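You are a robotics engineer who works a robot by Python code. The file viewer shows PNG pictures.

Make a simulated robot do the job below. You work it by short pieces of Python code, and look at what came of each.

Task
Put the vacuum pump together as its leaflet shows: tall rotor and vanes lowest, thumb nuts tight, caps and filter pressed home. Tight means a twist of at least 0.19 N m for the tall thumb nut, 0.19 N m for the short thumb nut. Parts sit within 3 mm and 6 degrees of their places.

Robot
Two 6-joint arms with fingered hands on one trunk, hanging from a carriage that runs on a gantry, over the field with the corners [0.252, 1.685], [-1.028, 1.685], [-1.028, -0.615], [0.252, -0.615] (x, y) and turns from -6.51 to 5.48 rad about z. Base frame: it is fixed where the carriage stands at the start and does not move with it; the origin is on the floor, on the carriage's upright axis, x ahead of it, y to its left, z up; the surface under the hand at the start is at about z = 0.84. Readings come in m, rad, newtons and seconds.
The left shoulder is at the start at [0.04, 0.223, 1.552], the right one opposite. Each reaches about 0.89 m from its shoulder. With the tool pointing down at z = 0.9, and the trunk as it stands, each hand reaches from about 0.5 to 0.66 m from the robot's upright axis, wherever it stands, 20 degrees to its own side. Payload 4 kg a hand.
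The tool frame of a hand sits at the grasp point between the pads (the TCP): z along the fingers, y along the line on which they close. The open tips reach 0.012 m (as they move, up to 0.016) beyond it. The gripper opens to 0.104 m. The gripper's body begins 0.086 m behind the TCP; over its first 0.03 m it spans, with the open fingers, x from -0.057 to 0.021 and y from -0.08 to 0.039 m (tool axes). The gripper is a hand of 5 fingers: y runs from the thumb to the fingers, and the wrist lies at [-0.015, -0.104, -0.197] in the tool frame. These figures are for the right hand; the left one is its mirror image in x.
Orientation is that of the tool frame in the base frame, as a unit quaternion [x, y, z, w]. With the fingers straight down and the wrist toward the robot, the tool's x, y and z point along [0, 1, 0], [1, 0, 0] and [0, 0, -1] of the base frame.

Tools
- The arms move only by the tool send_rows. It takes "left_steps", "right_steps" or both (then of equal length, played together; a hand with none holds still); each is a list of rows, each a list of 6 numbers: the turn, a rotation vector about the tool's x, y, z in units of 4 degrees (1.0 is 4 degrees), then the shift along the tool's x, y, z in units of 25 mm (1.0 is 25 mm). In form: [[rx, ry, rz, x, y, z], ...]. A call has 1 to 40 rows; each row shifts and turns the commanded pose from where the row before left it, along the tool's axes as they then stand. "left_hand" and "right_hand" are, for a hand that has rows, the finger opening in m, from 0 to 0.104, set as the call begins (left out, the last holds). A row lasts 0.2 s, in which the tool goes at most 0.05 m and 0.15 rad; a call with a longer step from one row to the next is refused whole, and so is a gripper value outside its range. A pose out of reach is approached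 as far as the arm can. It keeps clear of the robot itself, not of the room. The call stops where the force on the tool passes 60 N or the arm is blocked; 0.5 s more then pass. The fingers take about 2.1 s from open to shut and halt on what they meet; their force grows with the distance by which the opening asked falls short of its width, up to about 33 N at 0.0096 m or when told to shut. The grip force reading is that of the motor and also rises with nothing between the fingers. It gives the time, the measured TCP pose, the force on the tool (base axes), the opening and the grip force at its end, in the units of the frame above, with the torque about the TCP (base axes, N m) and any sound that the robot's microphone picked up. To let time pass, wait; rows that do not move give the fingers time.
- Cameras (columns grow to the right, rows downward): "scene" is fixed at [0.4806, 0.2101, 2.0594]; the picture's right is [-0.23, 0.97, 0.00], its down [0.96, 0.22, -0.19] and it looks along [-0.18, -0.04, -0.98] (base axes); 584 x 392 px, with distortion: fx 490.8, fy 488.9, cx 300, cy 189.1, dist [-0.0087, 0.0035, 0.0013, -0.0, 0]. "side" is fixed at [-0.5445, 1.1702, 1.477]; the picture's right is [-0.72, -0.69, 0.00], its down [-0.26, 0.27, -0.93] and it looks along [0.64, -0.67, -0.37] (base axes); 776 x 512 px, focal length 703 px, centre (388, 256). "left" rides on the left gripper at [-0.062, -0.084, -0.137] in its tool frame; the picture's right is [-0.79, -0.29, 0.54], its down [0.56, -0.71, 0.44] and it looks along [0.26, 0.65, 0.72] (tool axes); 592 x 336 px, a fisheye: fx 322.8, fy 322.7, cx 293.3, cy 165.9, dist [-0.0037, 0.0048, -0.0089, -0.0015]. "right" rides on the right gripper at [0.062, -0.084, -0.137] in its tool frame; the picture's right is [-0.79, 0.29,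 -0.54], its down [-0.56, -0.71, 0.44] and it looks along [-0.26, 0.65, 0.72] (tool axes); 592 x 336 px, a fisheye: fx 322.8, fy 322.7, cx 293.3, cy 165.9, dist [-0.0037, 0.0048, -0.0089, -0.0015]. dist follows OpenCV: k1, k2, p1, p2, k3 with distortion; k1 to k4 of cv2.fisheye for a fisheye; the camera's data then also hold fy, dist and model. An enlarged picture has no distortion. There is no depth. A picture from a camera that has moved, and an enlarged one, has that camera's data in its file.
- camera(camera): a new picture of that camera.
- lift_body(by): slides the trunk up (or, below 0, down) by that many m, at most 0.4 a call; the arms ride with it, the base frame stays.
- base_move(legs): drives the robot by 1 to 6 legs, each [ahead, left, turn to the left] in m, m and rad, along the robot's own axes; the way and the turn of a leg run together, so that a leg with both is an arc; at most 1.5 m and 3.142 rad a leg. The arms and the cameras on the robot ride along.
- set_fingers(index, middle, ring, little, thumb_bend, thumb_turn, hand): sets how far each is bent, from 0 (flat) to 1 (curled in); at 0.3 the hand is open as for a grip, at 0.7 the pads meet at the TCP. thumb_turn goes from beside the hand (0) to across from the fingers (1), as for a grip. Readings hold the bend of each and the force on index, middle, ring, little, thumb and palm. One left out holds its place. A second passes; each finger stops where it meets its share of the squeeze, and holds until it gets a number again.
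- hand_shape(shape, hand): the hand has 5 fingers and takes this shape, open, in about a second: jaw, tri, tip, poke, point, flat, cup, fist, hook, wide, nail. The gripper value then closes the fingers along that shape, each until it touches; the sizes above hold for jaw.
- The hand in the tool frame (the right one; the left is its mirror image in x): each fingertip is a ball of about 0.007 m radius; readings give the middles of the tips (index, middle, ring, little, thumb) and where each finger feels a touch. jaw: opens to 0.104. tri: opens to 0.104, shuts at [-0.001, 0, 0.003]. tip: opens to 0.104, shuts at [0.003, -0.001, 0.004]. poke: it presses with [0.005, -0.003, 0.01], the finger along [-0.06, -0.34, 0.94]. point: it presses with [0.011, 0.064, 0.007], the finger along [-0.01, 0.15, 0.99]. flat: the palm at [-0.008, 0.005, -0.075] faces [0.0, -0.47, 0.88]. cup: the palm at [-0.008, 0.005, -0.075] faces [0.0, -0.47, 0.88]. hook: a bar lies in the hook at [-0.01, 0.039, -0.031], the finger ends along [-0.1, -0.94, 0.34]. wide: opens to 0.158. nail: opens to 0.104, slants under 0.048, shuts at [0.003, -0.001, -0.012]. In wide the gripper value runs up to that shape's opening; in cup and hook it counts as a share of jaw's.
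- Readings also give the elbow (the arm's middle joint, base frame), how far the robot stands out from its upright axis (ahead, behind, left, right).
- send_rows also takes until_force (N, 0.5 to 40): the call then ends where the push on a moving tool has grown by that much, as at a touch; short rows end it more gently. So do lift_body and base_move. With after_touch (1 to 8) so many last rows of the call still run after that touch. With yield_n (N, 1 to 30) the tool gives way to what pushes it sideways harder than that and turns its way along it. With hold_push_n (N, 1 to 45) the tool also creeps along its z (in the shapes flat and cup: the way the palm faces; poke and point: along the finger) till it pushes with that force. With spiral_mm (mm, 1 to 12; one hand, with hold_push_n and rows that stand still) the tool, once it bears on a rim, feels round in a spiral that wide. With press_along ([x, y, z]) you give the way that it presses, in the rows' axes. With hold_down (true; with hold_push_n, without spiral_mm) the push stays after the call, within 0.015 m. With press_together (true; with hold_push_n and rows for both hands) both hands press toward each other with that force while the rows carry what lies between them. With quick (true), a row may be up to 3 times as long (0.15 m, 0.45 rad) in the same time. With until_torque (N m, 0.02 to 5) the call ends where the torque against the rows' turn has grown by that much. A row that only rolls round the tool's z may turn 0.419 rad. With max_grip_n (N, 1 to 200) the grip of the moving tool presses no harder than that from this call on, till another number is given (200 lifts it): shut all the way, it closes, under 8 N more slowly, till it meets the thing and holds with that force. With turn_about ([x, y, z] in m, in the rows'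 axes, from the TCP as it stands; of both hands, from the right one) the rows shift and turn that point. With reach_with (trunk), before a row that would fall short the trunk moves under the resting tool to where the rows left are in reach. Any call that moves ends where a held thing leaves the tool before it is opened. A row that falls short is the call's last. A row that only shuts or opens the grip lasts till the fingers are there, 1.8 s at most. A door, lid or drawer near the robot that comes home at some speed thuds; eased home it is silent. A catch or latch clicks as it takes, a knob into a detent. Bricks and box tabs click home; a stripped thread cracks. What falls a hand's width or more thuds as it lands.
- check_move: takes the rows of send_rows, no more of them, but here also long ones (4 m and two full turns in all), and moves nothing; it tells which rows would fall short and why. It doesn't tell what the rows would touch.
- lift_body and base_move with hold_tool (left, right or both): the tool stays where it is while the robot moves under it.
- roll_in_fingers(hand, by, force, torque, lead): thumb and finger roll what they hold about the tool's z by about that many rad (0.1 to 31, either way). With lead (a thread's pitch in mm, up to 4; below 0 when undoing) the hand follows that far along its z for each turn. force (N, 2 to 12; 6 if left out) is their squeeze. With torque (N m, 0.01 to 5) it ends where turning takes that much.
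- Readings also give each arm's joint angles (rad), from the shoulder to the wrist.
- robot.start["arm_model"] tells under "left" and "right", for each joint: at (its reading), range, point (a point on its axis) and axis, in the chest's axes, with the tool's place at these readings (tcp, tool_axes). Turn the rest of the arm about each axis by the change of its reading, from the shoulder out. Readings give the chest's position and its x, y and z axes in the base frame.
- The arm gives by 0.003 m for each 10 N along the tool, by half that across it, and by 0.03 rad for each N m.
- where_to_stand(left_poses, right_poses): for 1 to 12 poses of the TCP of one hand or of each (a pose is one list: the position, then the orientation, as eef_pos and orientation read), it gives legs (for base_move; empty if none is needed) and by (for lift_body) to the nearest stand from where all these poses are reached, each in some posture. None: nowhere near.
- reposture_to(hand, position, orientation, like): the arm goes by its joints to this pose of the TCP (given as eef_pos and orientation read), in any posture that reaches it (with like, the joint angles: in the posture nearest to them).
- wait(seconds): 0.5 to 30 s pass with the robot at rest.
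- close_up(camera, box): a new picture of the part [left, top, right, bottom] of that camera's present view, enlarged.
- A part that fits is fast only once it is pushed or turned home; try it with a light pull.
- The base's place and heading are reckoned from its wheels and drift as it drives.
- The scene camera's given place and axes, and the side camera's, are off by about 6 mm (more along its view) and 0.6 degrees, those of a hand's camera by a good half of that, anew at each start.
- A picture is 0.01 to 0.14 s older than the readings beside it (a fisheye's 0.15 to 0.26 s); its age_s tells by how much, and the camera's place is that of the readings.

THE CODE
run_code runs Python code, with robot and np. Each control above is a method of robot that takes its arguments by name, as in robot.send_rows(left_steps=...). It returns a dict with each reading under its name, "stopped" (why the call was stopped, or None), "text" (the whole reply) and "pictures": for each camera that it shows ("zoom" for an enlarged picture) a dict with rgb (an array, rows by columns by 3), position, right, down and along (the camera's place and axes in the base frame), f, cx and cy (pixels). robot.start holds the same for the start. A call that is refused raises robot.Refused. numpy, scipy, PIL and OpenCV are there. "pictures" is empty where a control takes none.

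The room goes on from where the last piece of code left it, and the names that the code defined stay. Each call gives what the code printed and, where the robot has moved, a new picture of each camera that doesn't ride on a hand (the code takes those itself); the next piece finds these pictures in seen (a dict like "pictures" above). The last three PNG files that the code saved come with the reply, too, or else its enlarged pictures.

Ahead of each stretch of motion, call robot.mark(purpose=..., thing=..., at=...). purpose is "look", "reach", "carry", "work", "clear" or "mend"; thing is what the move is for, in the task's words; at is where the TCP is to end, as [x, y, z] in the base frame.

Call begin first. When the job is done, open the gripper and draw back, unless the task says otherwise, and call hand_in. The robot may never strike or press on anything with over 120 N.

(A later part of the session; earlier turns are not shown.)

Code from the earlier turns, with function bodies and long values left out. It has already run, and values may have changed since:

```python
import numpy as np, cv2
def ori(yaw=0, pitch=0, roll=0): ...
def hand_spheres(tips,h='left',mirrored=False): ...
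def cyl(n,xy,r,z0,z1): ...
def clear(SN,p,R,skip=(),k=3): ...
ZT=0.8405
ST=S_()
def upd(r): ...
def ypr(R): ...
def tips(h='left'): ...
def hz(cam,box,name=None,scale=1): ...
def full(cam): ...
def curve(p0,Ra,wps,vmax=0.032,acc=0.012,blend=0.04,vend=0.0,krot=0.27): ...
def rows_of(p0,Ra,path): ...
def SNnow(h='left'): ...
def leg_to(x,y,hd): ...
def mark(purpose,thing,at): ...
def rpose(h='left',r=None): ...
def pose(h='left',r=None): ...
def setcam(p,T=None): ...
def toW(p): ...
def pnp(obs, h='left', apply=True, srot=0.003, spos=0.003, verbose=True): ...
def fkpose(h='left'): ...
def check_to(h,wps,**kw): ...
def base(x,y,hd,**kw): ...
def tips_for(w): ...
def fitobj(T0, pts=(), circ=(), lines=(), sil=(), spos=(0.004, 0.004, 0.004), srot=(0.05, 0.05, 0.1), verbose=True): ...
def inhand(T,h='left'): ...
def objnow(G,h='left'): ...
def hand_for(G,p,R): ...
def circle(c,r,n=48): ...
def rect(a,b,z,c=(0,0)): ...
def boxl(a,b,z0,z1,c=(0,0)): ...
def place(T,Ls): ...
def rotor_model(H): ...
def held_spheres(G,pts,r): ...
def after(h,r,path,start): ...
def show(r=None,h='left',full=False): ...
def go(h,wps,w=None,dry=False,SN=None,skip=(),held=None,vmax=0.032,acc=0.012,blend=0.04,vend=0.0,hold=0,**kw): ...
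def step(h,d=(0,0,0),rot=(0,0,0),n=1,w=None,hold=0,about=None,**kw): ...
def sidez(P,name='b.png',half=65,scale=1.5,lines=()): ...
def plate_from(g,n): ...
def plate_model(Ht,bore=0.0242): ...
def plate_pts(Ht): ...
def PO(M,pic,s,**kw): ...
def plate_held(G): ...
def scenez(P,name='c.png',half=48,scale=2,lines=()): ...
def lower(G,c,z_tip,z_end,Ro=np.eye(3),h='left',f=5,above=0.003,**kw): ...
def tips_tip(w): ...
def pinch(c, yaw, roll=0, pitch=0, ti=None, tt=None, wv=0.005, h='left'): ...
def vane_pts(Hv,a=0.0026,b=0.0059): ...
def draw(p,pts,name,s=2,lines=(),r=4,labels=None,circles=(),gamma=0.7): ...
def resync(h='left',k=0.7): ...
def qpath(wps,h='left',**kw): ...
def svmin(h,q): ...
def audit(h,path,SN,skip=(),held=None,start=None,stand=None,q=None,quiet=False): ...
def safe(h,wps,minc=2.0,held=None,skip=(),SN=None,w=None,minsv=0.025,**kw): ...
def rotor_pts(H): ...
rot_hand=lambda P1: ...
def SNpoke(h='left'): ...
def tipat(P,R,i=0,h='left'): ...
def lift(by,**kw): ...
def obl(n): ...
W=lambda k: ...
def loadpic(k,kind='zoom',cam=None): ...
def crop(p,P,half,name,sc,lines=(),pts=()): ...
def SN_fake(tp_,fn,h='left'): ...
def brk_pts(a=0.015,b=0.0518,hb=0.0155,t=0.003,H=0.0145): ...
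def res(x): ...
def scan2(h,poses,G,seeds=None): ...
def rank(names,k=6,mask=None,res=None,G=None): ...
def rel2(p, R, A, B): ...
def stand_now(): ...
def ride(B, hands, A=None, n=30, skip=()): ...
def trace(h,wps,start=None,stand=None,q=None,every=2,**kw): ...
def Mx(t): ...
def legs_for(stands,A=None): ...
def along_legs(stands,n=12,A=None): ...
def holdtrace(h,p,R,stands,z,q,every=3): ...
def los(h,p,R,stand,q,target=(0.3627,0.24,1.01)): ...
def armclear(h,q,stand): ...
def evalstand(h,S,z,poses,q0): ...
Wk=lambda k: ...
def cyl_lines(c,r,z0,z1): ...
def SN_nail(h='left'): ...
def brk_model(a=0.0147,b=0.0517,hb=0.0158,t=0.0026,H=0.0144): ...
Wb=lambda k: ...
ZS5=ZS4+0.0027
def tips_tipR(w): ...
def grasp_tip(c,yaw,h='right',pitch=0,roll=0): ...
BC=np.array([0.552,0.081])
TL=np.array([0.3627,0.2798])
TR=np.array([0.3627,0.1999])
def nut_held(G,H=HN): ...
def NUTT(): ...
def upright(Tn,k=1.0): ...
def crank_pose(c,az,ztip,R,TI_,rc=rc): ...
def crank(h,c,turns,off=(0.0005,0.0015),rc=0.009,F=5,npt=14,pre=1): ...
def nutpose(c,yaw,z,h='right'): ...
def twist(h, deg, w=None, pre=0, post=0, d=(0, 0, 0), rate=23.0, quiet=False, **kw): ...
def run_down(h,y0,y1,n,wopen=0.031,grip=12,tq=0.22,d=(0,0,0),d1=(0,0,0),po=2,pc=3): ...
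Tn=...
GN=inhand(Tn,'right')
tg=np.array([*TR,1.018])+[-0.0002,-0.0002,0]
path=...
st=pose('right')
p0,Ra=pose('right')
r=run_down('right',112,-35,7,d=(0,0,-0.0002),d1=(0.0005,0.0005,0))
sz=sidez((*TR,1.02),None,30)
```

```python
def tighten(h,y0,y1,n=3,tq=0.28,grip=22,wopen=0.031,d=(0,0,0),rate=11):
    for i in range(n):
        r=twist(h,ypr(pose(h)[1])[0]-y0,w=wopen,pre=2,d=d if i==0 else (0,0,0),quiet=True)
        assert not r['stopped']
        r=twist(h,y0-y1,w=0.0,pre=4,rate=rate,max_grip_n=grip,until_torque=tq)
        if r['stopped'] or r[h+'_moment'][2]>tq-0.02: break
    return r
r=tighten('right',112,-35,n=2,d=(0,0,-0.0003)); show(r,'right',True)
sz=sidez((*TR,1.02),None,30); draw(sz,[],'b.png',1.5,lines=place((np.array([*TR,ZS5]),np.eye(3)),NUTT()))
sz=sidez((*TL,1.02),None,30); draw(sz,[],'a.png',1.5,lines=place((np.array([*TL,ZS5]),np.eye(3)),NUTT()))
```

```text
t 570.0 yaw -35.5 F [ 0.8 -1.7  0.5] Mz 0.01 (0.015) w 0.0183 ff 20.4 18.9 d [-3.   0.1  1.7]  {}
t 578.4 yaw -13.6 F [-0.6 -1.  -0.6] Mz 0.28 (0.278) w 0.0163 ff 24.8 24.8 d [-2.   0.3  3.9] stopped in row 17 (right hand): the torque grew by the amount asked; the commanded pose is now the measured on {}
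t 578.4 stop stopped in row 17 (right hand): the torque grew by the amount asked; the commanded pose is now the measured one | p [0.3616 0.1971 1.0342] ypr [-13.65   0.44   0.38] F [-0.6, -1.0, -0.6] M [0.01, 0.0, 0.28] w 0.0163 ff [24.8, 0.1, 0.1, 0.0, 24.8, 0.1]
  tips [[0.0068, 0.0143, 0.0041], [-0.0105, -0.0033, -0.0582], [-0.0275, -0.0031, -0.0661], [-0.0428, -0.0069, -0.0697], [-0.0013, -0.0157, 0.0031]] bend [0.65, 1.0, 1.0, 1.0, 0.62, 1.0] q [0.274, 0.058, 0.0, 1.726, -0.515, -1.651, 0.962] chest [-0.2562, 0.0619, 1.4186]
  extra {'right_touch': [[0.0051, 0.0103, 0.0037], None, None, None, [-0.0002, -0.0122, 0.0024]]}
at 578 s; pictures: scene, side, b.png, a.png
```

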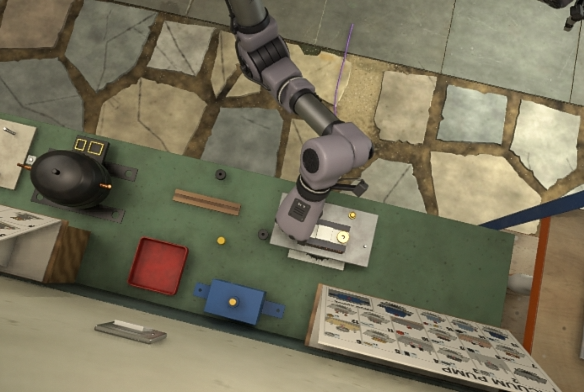

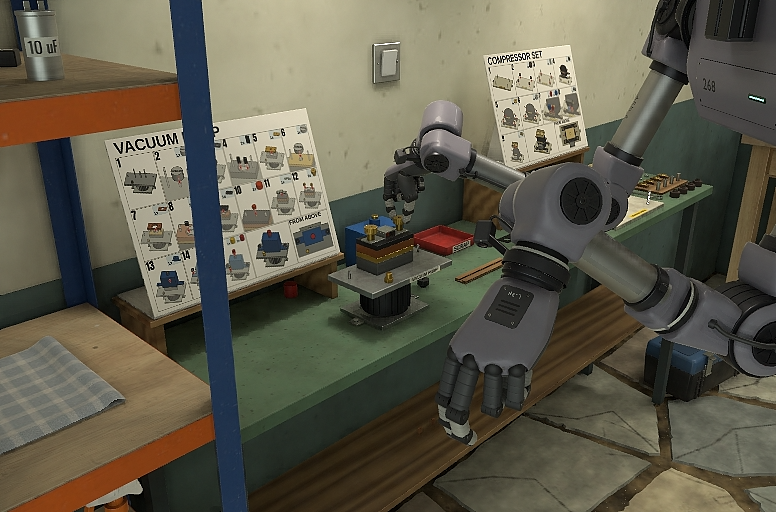

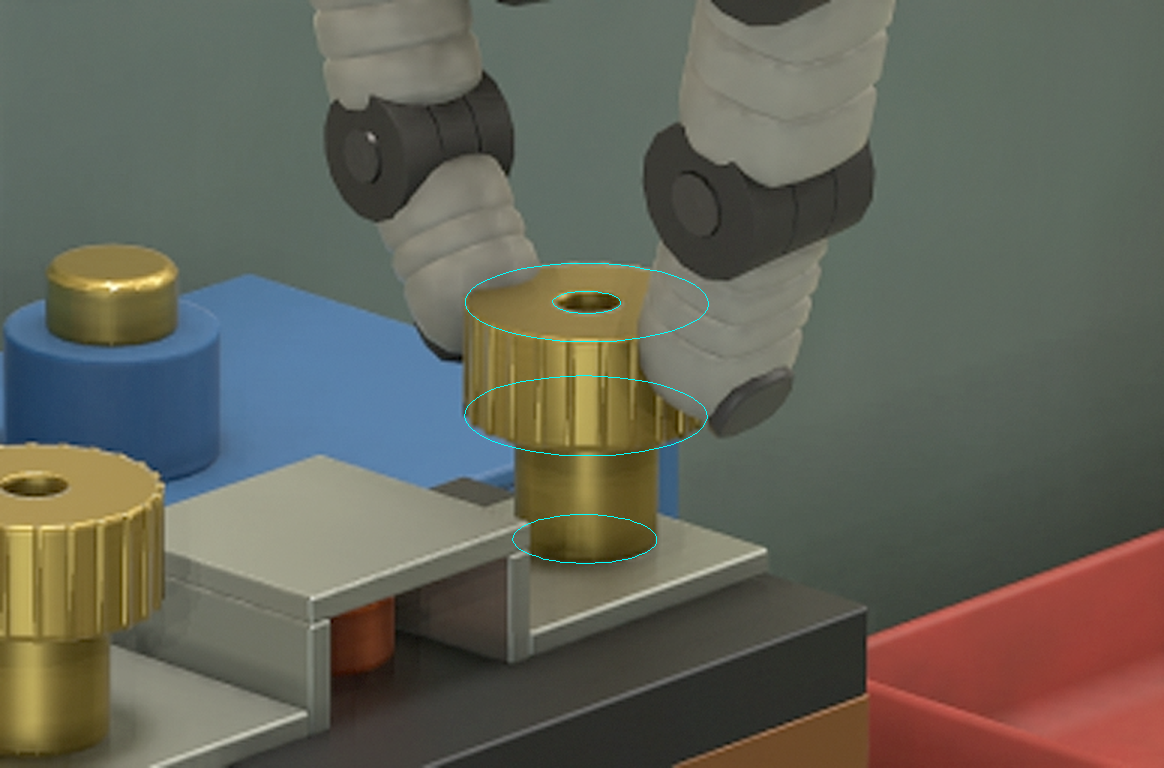

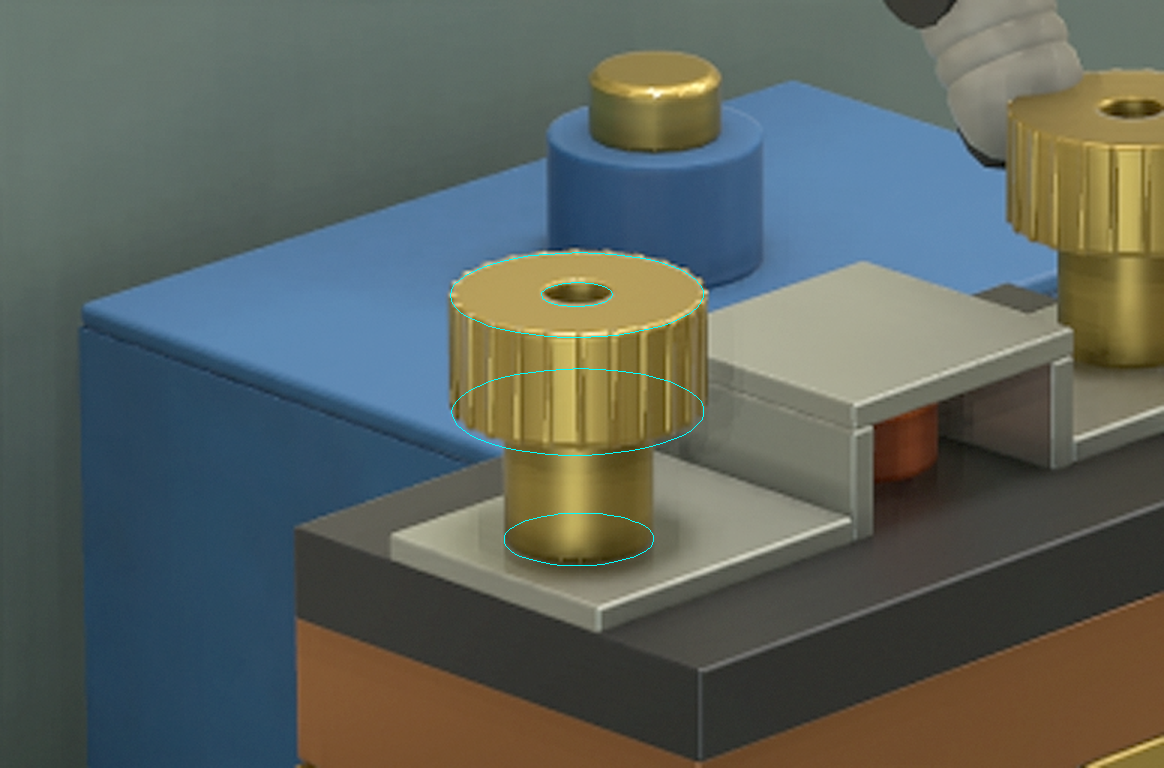

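```python
cyl('nutR',TR,0.013,1.0045,1.0305)
rp,rR=rpose('right'); ST.cur['right']=(np.array([rp[0]+0.001,rp[1],1.032]),ori(ypr(rR)[0]))
p0,Ra=pose('right'); pn,Rn=nutpose(TL,25,1.0305)
mark('reach','tall thumb nut',pn)
SN36=hand_spheres(tips_tip(0.036),'right')
r=safe('right',[(p0+[0,0,0.026],Ra),(pn+[0,0,0.027],Rn),(pn,Rn)],w=0.036,SN=SN36,skip=('studL','studR'),pre=2,blend=0.012,hold=1,minc=1.5,vmax=0.025); show(r,'right',True)
sz=sidez((*TL,1.02),None,30); draw(sz,[],'a.png',1.5,lines=place((np.array([*TL,ZS5]),np.eye(3)),NUTT()))
H4=hz('right',[200,160,340,300]); draw(H4,[],'b.png',1.5,lines=place((np.array([*TL,ZS5]),np.eye(3)),NUTT()))
```

```text
rows 12 ik err 0.0000 margin 0.22 dq 0.07 sv 0.134@6 clear [(4.0, 'nutL', 't2', 11), (4.6, 'nutR', 'tT', 0), (8.9, 'brkhat', 'tT', 11), (16.3, 'brk', 'iT', 11)] arm (156.5, 'nutR', 'arm')
t 582.7 stop  | p [0.364  0.2776 1.0302] ypr [24.65  0.63 -0.14] F [0.3, -0.2, -0.3] M [0.01, -0.02, 0.01] w 0.038 ff [0.0, 0.0, 0.0, 0.0, 0.1, 0.1]
  cur [0.3647 0.2769 1.0305] reading-cur mm [-0.7  0.7 -0.3] deg [ 0.14 -0.63 -0.35]
t 582.7 stop  | p [0.364  0.2776 1.0302] ypr [24.65  0.63 -0.14] F [0.3, -0.2, -0.3] M [0.01, -0.02, 0.01] w 0.038 ff [0.0, 0.0, 0.0, 0.0, 0.1, 0.1]
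  tips [[0.0085, 0.0236, 0.0038], [-0.0105, -0.0044, -0.0468], [-0.0259, -0.0071, -0.0552], [-0.0413, -0.0095, -0.0625], [-0.0004, -0.0262, 0.003]] bend [0.56, 0.93, 0.95, 0.96, 0.54, 1.0] q [0.326, 0.051, 0.0, 1.698, -0.213, -1.417, 0.394] chest [-0.2562, 0.0619, 1.4186]
at 583 s; pictures: scene, side, a.png, b.png
```

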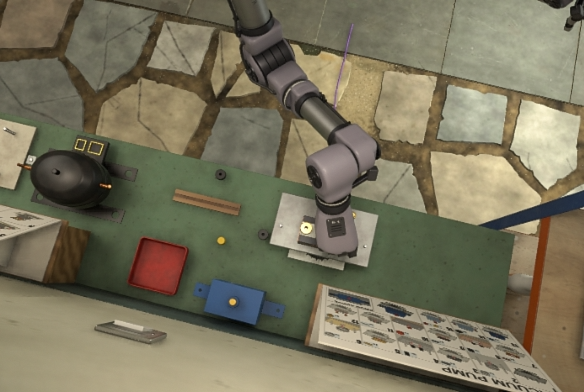

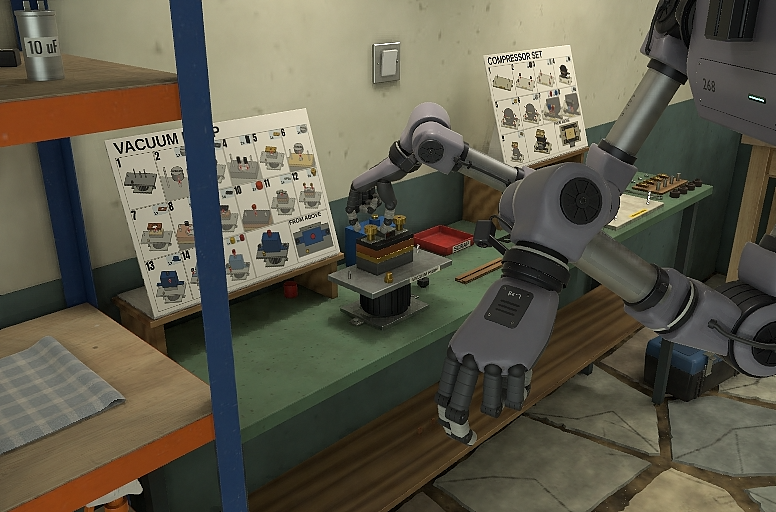

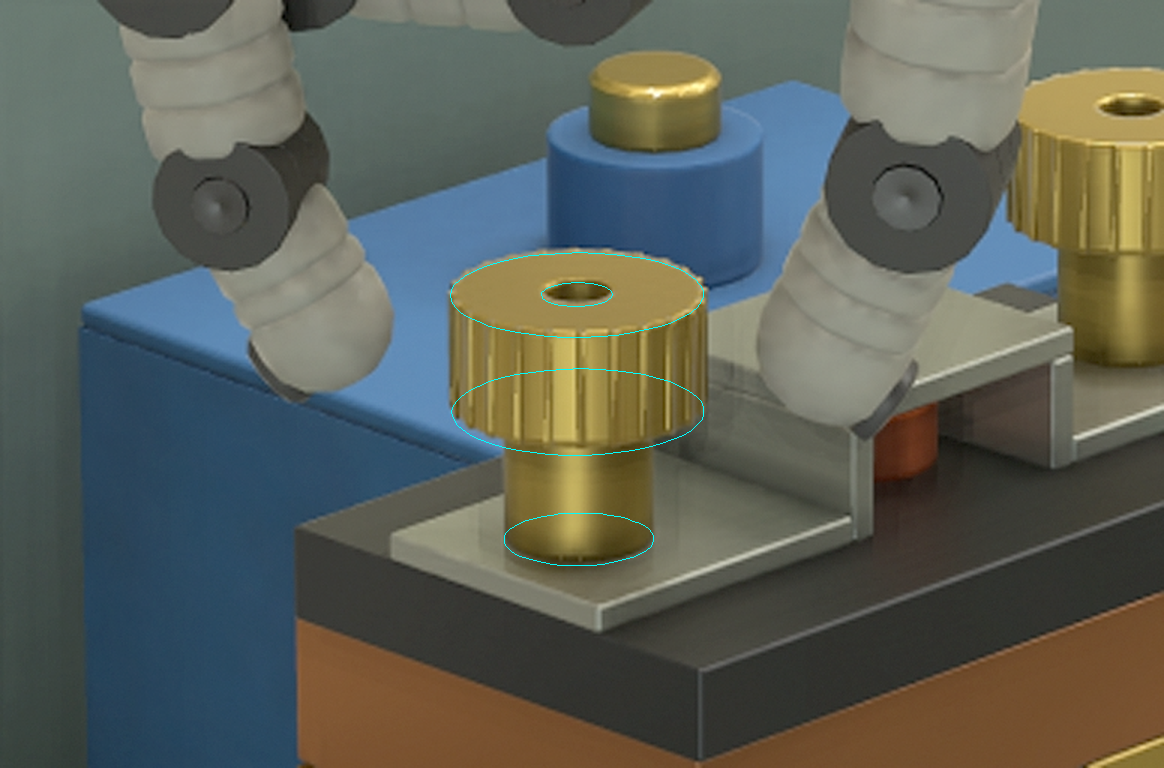

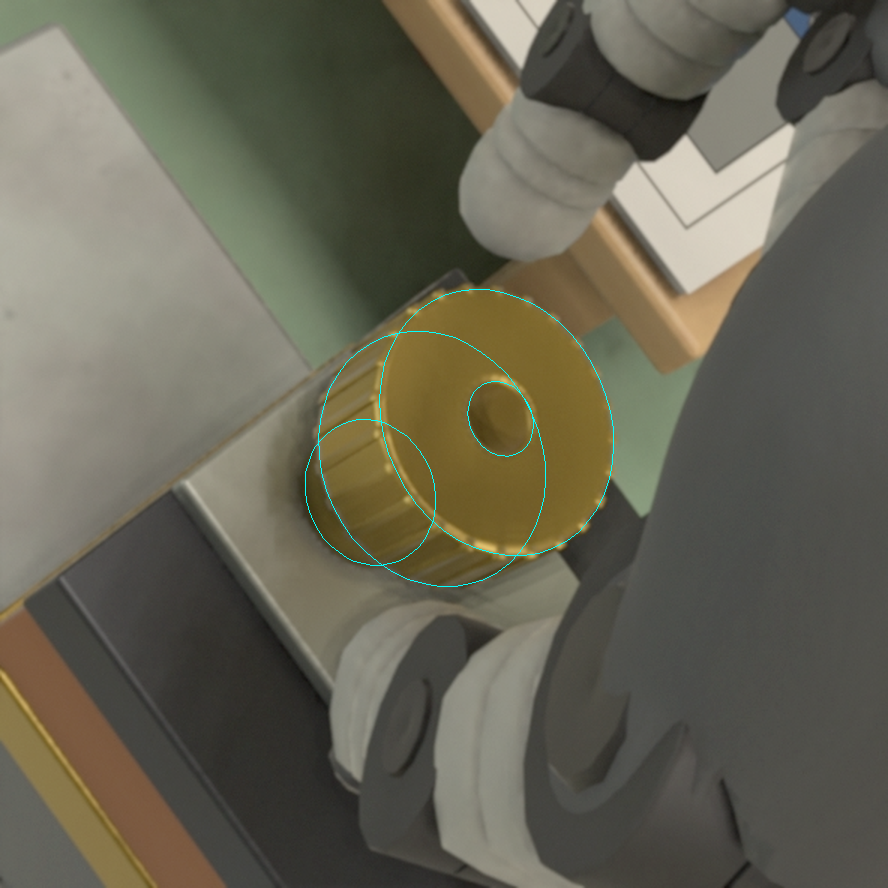

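```python
mark('work','tall thumb nut',pose('right')[0])
r=twist('right',52,w=0.0,pre=4,rate=4,max_grip_n=22,until_torque=0.28); show(r,'right',True)
sz=sidez((*TL,1.02),None,30); draw(sz,[],'a.png',1.5,lines=place((np.array([*TL,ZS5]),np.eye(3)),NUTT()))
```

```text
t 587.3 yaw -2.9 F [0.1 0.9 0.6] Mz 0.30 (0.301) w 0.0134 ff 26.9 25.9 d [-0.   1.3  0.4] stopped in row 12 (right hand): the torque grew by the amount asked; the commanded pose is now the measured on {}
t 587.3 stop stopped in row 12 (right hand): the torque grew by the amount asked; the commanded pose is now the measured one | p [0.3631 0.2776 1.0309] ypr [-2.92  0.88  0.59] F [0.1, 0.9, 0.6] M [0.0, -0.01, 0.3] w 0.0134 ff [26.9, 0.0, 0.1, 0.1, 25.9, 0.0]
  tips [[0.0068, 0.0132, 0.0036], [-0.0099, -0.003, -0.059], [-0.0274, -0.0047, -0.0667], [-0.0428, -0.007, -0.0708], [-0.0028, -0.017, 0.0033]] bend [0.65, 1.0, 1.0, 1.0, 0.62, 1.0] q [0.393, -0.058, 0.0, 1.55, -0.562, -1.503, 0.84] chest [-0.2562, 0.062, 1.4186]
  extra {'right_touch': [[0.0053, 0.0105, 0.0038], None, None, None, [-0.0005, -0.0128, 0.0031]]}
at 587 s; pictures: scene, side, a.png
```

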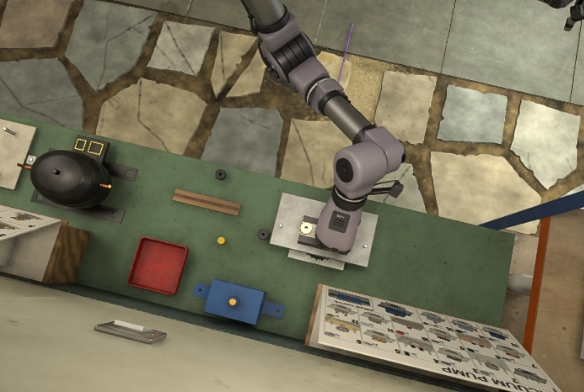

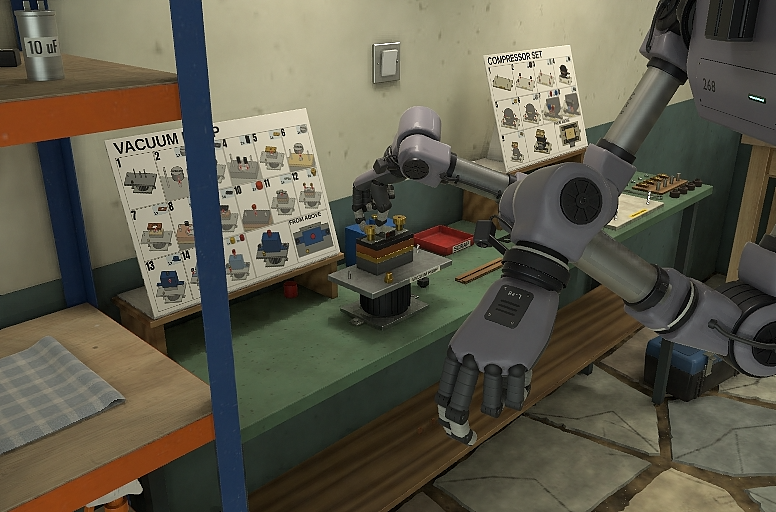

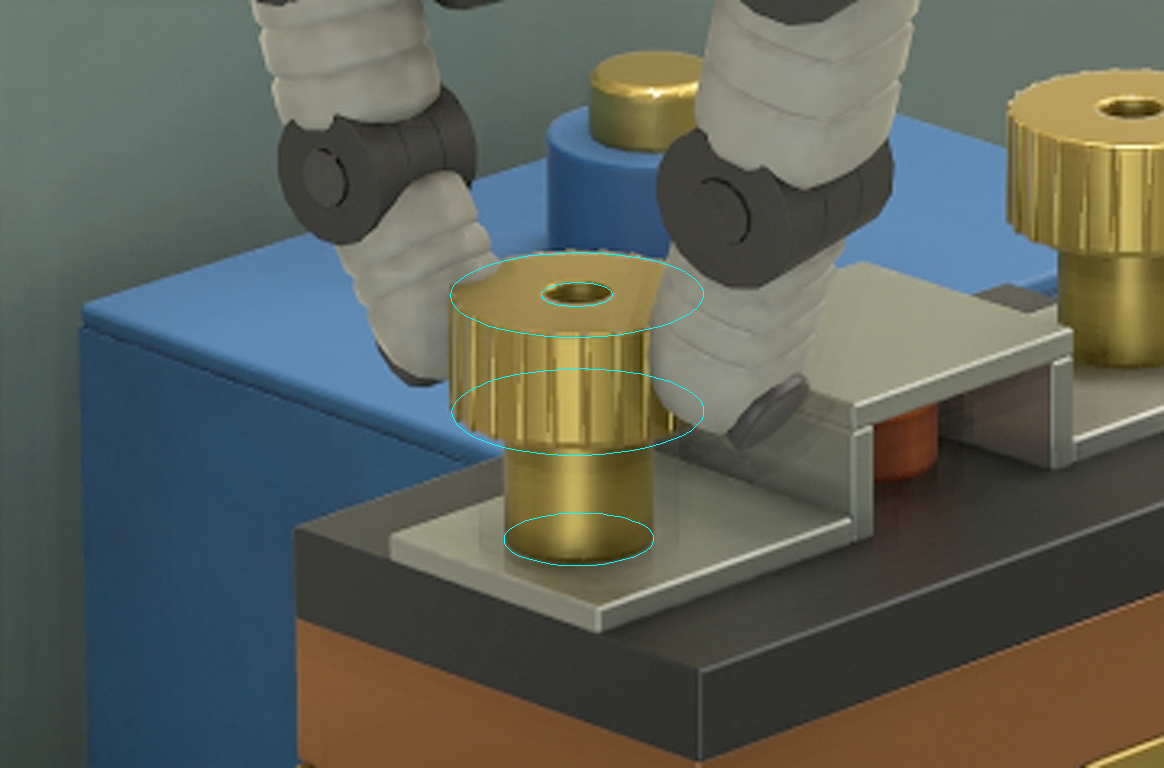

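```python
cz=scenez((0.552,0.081,0.92),None,50)
HB=0.0965
CV=dict(RF=(-0.0365,-0.0594,HB),LF=(-0.0365,0.0594,HB),LB=(0.0365,0.0594,HB),RB=(0.0365,-0.0594,HB),hR=(0,-0.098,0.0045),hL=(0,0.098,0.0045),nip=(0,0,0.1205),LFb=(-0.0365,0.0594,0),RFb=(-0.0365,-0.0594,0),LBb=(0.0365,0.0594,0),RBb=(0.0365,-0.0594,0))
def COVER(): return boxl(0.0365,0.0594,0,HB)+[circle([0,s*0.098,0.0045],0.004) for s in(1,-1)]+[rect(0.0165,0.1115,0.0045),circle([0,0,HB],0.013),circle([0,0,HB+0.0155],0.013),circle([0,0,0.1205],0.008)]
TB=fitobj((np.array([*BC,ZT]),np.eye(3)),pts=PO(CV,cz,2,RF=(329,127),LF=(920,283),LB=(823,660),RB=(221,502),hR=(177,257),hL=(1085,496),nip=(556,396),LFb=(955,274)),spos=(0.004,0.004,0.0003),srot=(0.001,0.001,0.1))
draw(cz,[],'a.png',2,lines=place(TB,COVER()))
sz=sidez((0.552,0.081,0.94),None,40); draw(sz,[],'b.png',1.5,lines=place(TB,COVER()))
for yaw,ro in [(70,-20),(75,-20),(80,-20),(80,-18),(85,-18)]:
    R=ori(yaw,0,ro); p=np.r_[TB[0][:2],0.948]-R@np.array([0.0036,-0.0006,0.0036]); print(yaw,ro,clear(SN36,p,R,skip=('bnip',)),'tips z',[(p+R@t)[2].round(4) for t in (np.array([0.0073,0.016,0.0042]),np.array([0,-0.017,0.003]))])
```

```text
fit p [0.5516 0.0809 0.8405] rot deg [ 0.02 -0.01 -0.66] sd [0.09 0.1  0.29] [0.05 0.05 0.06] res [0.1 0.3 0.4 0.2 0.1 0.2 0.1 0.4]
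70 -20 [(2.3, 'blue', 'iT'), (11.1, 'wall', 'l1'), (94.3, 'bflL', 'iT')] tips z [np.float64(0.9462), np.float64(0.9498)]
75 -20 [(2.3, 'blue', 'iT'), (11.6, 'wall', 'l1'), (94.3, 'bflL', 'iT')] tips z [np.float64(0.9462), np.float64(0.9498)]
80 -20 [(2.3, 'blue', 'iT'), (12.4, 'wall', 'l1'), (94.3, 'bflL', 'iT')] tips z [np.float64(0.9462), np.float64(0.9498)]
80 -18 [(2.4, 'blue', 'iT'), (10.2, 'wall', 'l1'), (94.4, 'bflL', 'iT')] tips z [np.float64(0.9463), np.float64(0.9497)]
85 -18 [(2.4, 'blue', 'iT'), (11.2, 'wall', 'l1'), (94.4, 'bflL', 'iT')] tips z [np.float64(0.9463), np.float64(0.9497)]
at 587 s; pictures: a.png, b.png
```

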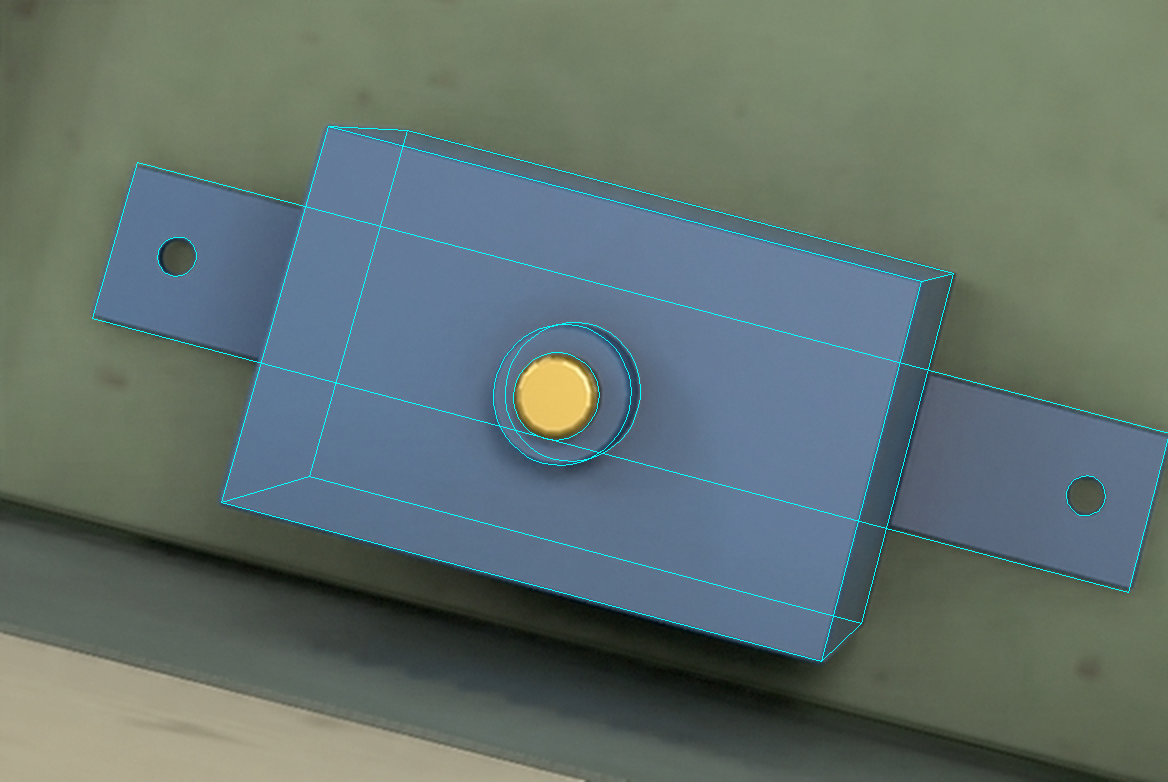

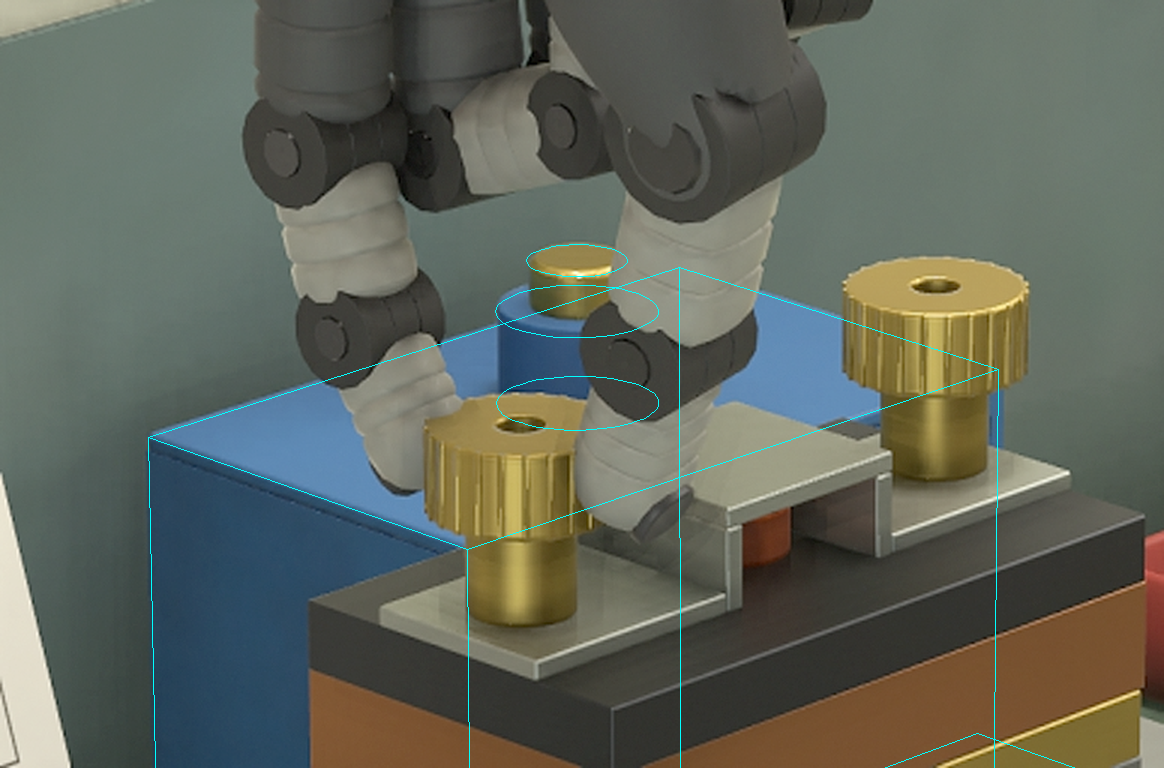

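```python
BC=TB[0][:2].copy()
rp,rR=rpose('right'); ST.cur['right']=(rp-[0,0.0005,0.0005],rR)
p0,Ra=pose('right'); Rg=ori(77,0,-20); pg=np.r_[BC,0.9475]-Rg@np.array([0.0036,-0.0006,0.0036])
SN40=hand_spheres(tips_tip(0.040),'right')
mark('clear','tall thumb nut',p0+[0,0,0.03])
r=safe('right',[(p0+[0,0,0.03],Ra)],w=0.039,SN=SN40,skip=('studL',),pre=2,vend=0.02)
mark('reach','blue cover',pg)
wps=[((0.44,0.18,1.07),ori(40,0,-8)),(pg+[-0.012,0,0.06],Rg),(pg+[-0.002,0,0.022],Rg)]
r=safe('right',wps,SN=SN40,skip=('studL',),hold=2,acc=0.015,minc=5); show(r,'right',True)
H1=hz('right',[140,100,376,336]); draw(H1,[],'a.png',1.5,lines=place(TB,COVER()))
sz=sidez((*BC,0.96),None,30); draw(sz,[pose('right')[0]+pose('right')[1]@t for t in tips('right')[[0,4]]],'b.png',1.5,lines=place(TB,COVER()))
cz=scenez((0.56,0.081,1.0),None,50); draw(cz,[],'c.png',2,lines=[np.array([[0.605,-0.1,z],[0.605,0.3,z]]) for z in(1.0,)])
```

```text
rows 3 ik err 0.0000 margin 0.11 dq 0.04 sv 0.145@0 clear [(6.0, 'nutL', 't2', 0), (18.9, 'stack', 'tT', 0), (19.4, 'brk', 'tT', 0), (20.9, 'brkhat', 'tT', 0)] arm (170.8, 'nutL', 'arm')
t 589.8 stop  | p [0.3639 0.2777 1.0603] ypr [-3.41  0.8   0.51] F [-0.3, -0.2, -1.2] M [-0.01, -0.01, -0.01] w 0.0415 ff [0.0, 0.0, 0.0, 0.0, 0.0, 0.1]
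  cur [0.3631 0.2771 1.0604] reading-cur mm [ 0.8  0.6 -0.1] deg [-0.08  0.09 -0.49]
rows 18 ik err 0.0000 margin 0.12 dq 0.18 sv 0.084@17 clear [(8.6, 'bnip', 'iT', 17), (13.9, 'wall', 'l1', 17), (21.8, 'nutL', 'tT', 1), (23.6, 'blue', 'iT', 17)] arm (78.6, 'wall', 'arm')
t 594.1 stop  | p [0.5482 0.0792 0.9728] ypr [ 76.1   -0.12 -19.96] F [0.0, 0.0, -0.3] M [0.03, 0.03, 0.03] w 0.0415 ff [0.1, 0.1, 0.0, 0.0, 0.1, 0.0]
  extra {'right_mean force': [0.13, 0.06, 0.16]}
  cur [0.5519 0.081  0.9741] reading-cur mm [-3.7 -1.8 -1.3] deg [-0.11  0.06 -0.9 ]
t 594.1 stop  | p [0.5482 0.0792 0.9728] ypr [ 76.1   -0.12 -19.96] F [0.0, 0.0, -0.3] M [0.03, 0.03, 0.03] w 0.0415 ff [0.1, 0.1, 0.0, 0.0, 0.1, 0.0]
  tips [[0.0085, 0.0263, 0.0043], [-0.0099, -0.0042, -0.0476], [-0.0258, -0.0088, -0.0566], [-0.0417, -0.0103, -0.0618], [0.0, -0.0275, 0.003]] bend [0.55, 0.93, 0.95, 0.96, 0.54, 1.0] q [0.248, 0.761, 0.0, 1.292, 0.925, -0.916, -0.838] chest [-0.2562, 0.0619, 1.4186]
  extra {'right_mean force': [0.13, 0.06, 0.16]}
at 594 s; pictures: scene, side, a.png, b.png, c.png
```

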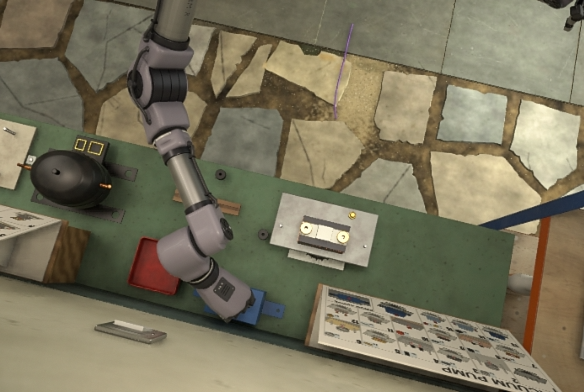

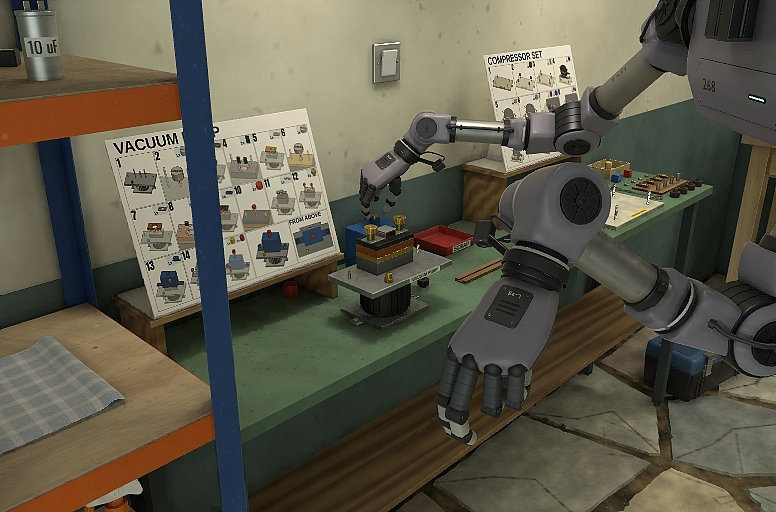

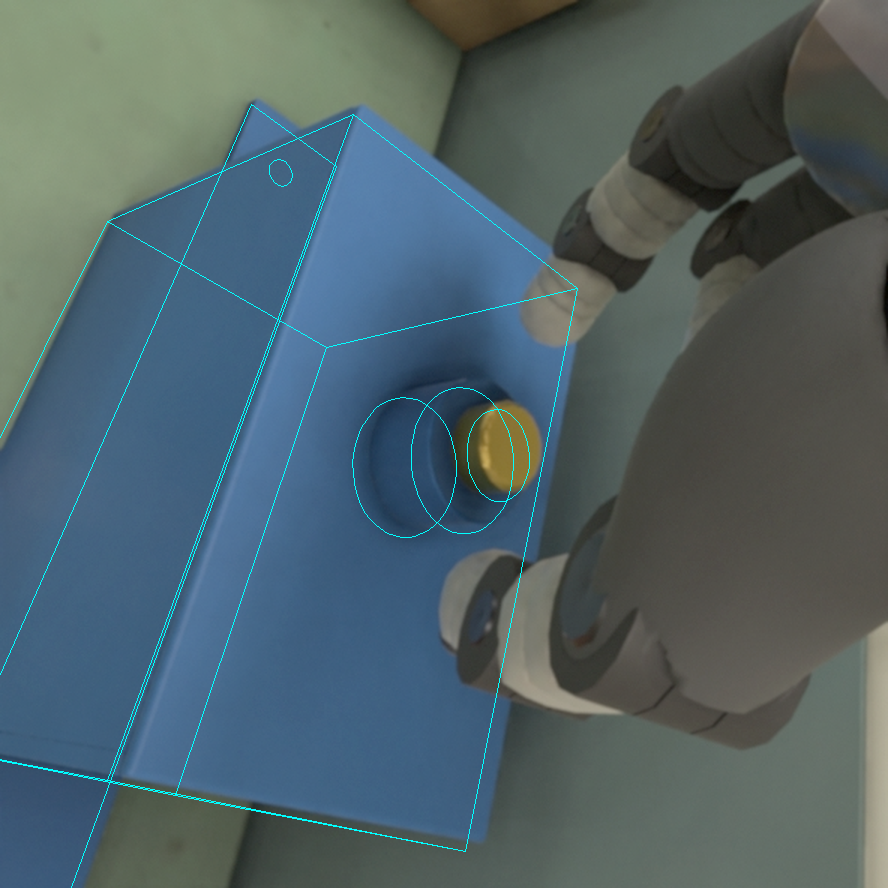

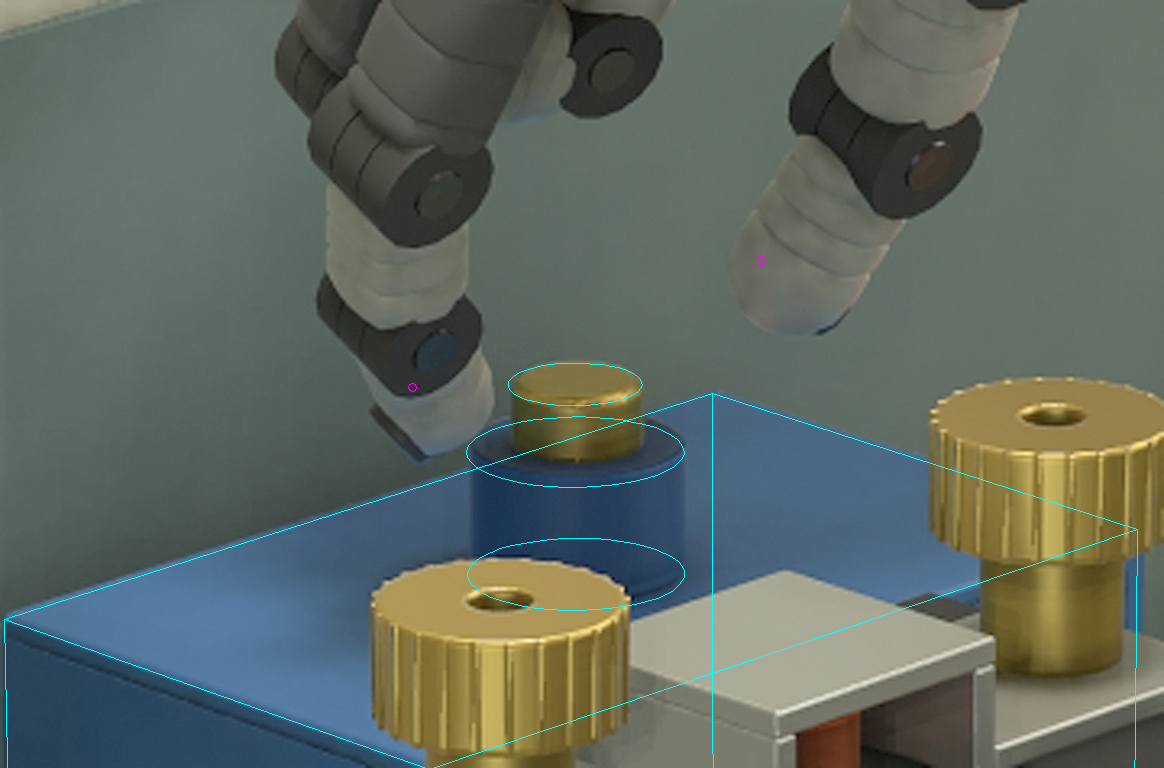

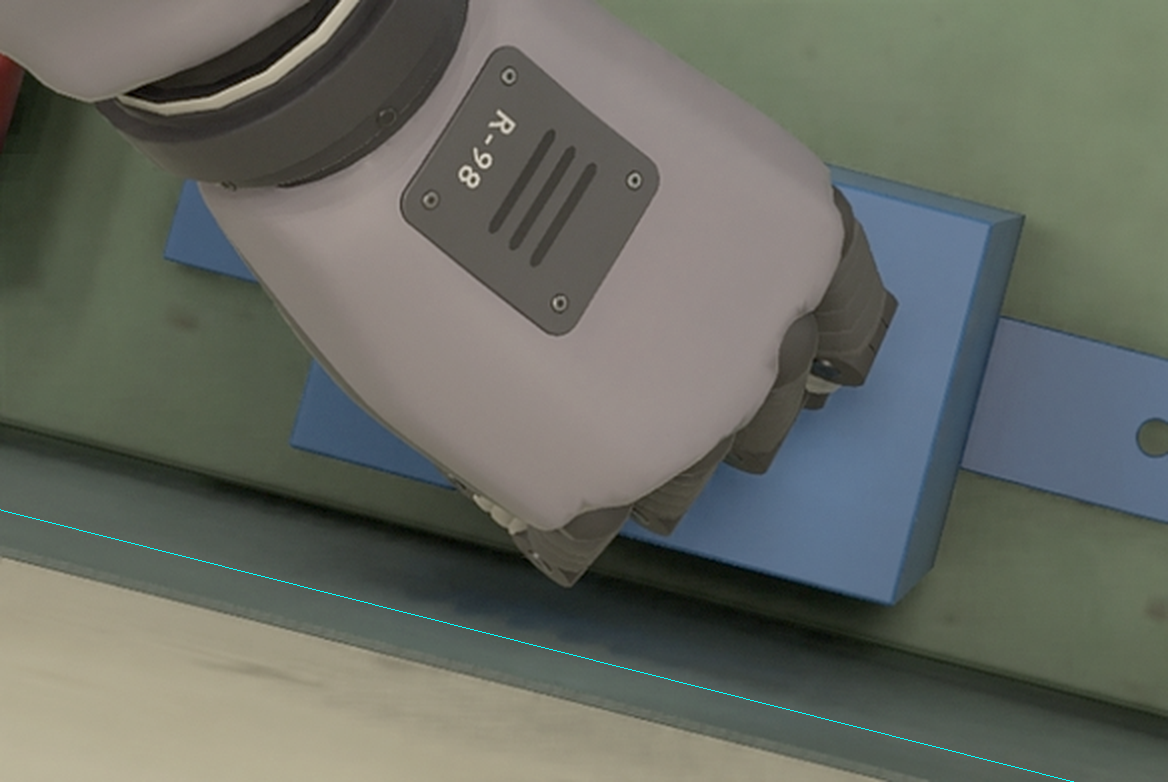

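```python
W_=lambda k,T: tuple(T[0]+T[1]@np.array(CV[k]))
pnp([(H1,1.5,{W_('LF',TB):(362,105),W_('RF',TB):(130,777),W_('RB',TB):(484,842),W_('nip',TB):(511,447),W_('LFb',TB):(108,220)})],h='right',spos=0.004,srot=0.008)
Rg=pose('right')[1]; pg=np.r_[BC,0.9478]-Rg@np.array([0.0036,-0.0006,0.0036])
r=safe('right',[(pg+[0,0,0.008],Rg),(pg,Rg)],skip=('bnip',),minc=1,vmax=0.008,acc=0.005,blend=0.005,until_force=3)
show(r,'right',True)
H2=hz('right',[140,100,376,336]); draw(H2,[],'a.png',1.5,lines=place(TB,COVER()))
sz=sidez((*BC,0.96),None,30); draw(sz,[pose('right')[0]+pose('right')[1]@t for t in tips('right')[[0,4]]],'b.png',1.5,lines=place(TB,COVER()))
```

```text
pnp shift mm [-0.52 -1.79 -2.44] deg [ 0.7  -0.22 -0.67] vs reading [ 3.1  0.1 -1.1] [ 0.8  -0.29  0.23] [((np.float64(0.5158022246062683), np.float64(0.14072870506280816), np.float64(0.9369916427923494)), 0.53), ((np.float64(0.5144386626909294), np.float64(0.021936537844921306), np.float64(0.9369503320111802)), 0.11), ((np.float64(0.5874338517988141), np.float64(0.021098652687549332), np.float64(0.9369680962223033)), 0.23), ((np.float64(0.55161210250909), np.float64(0.08090540084644789), np.float64(0.9609798673456967)), 0.38), ((np.float64(0.5158260910403536), np.float64(0.1407619896366635), np.float64(0.8404916514839017)), 0.3)]
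rows 4 ik err 0.0000 margin 0.89 dq 0.03 sv 0.080@3 clear [(1.7, 'blue', 'iT', 3), (12.3, 'wall', 'l1', 2), (93.7, 'bflL', 'iT', 3), (96.3, 'bflR', 'tT', 3)] arm (78.4, 'wall', 'arm')
t 595.4 stop  | p [0.5501 0.0812 0.9546] ypr [ 76.07  -0.22 -20.11] F [0.3, -0.2, -0.4] M [0.03, 0.02, -0.01] w 0.0415 ff [0.0, 0.0, 0.1, 0.1, 0.0, 0.1]
  cur [0.5539 0.081  0.9524] reading-cur mm [-3.8  0.2  2.2] deg [-0.93  0.18 -0.26]
t 595.4 stop  | p [0.5501 0.0812 0.9546] ypr [ 76.07  -0.22 -20.11] F [0.3, -0.2, -0.4] M [0.03, 0.02, -0.01] w 0.0415 ff [0.0, 0.0, 0.1, 0.1, 0.0, 0.1]
  tips [[0.0085, 0.0263, 0.0043], [-0.0099, -0.0042, -0.0476], [-0.0258, -0.0088, -0.0566], [-0.0417, -0.0103, -0.0618], [0.0, -0.0275, 0.003]] bend [0.55, 0.93, 0.95, 0.96, 0.54, 1.0] q [0.276, 0.726, 0.0, 1.218, 0.922, -0.892, -0.897] chest [-0.2562, 0.062, 1.4186]
at 595 s; pictures: scene, side, a.png, b.png
```

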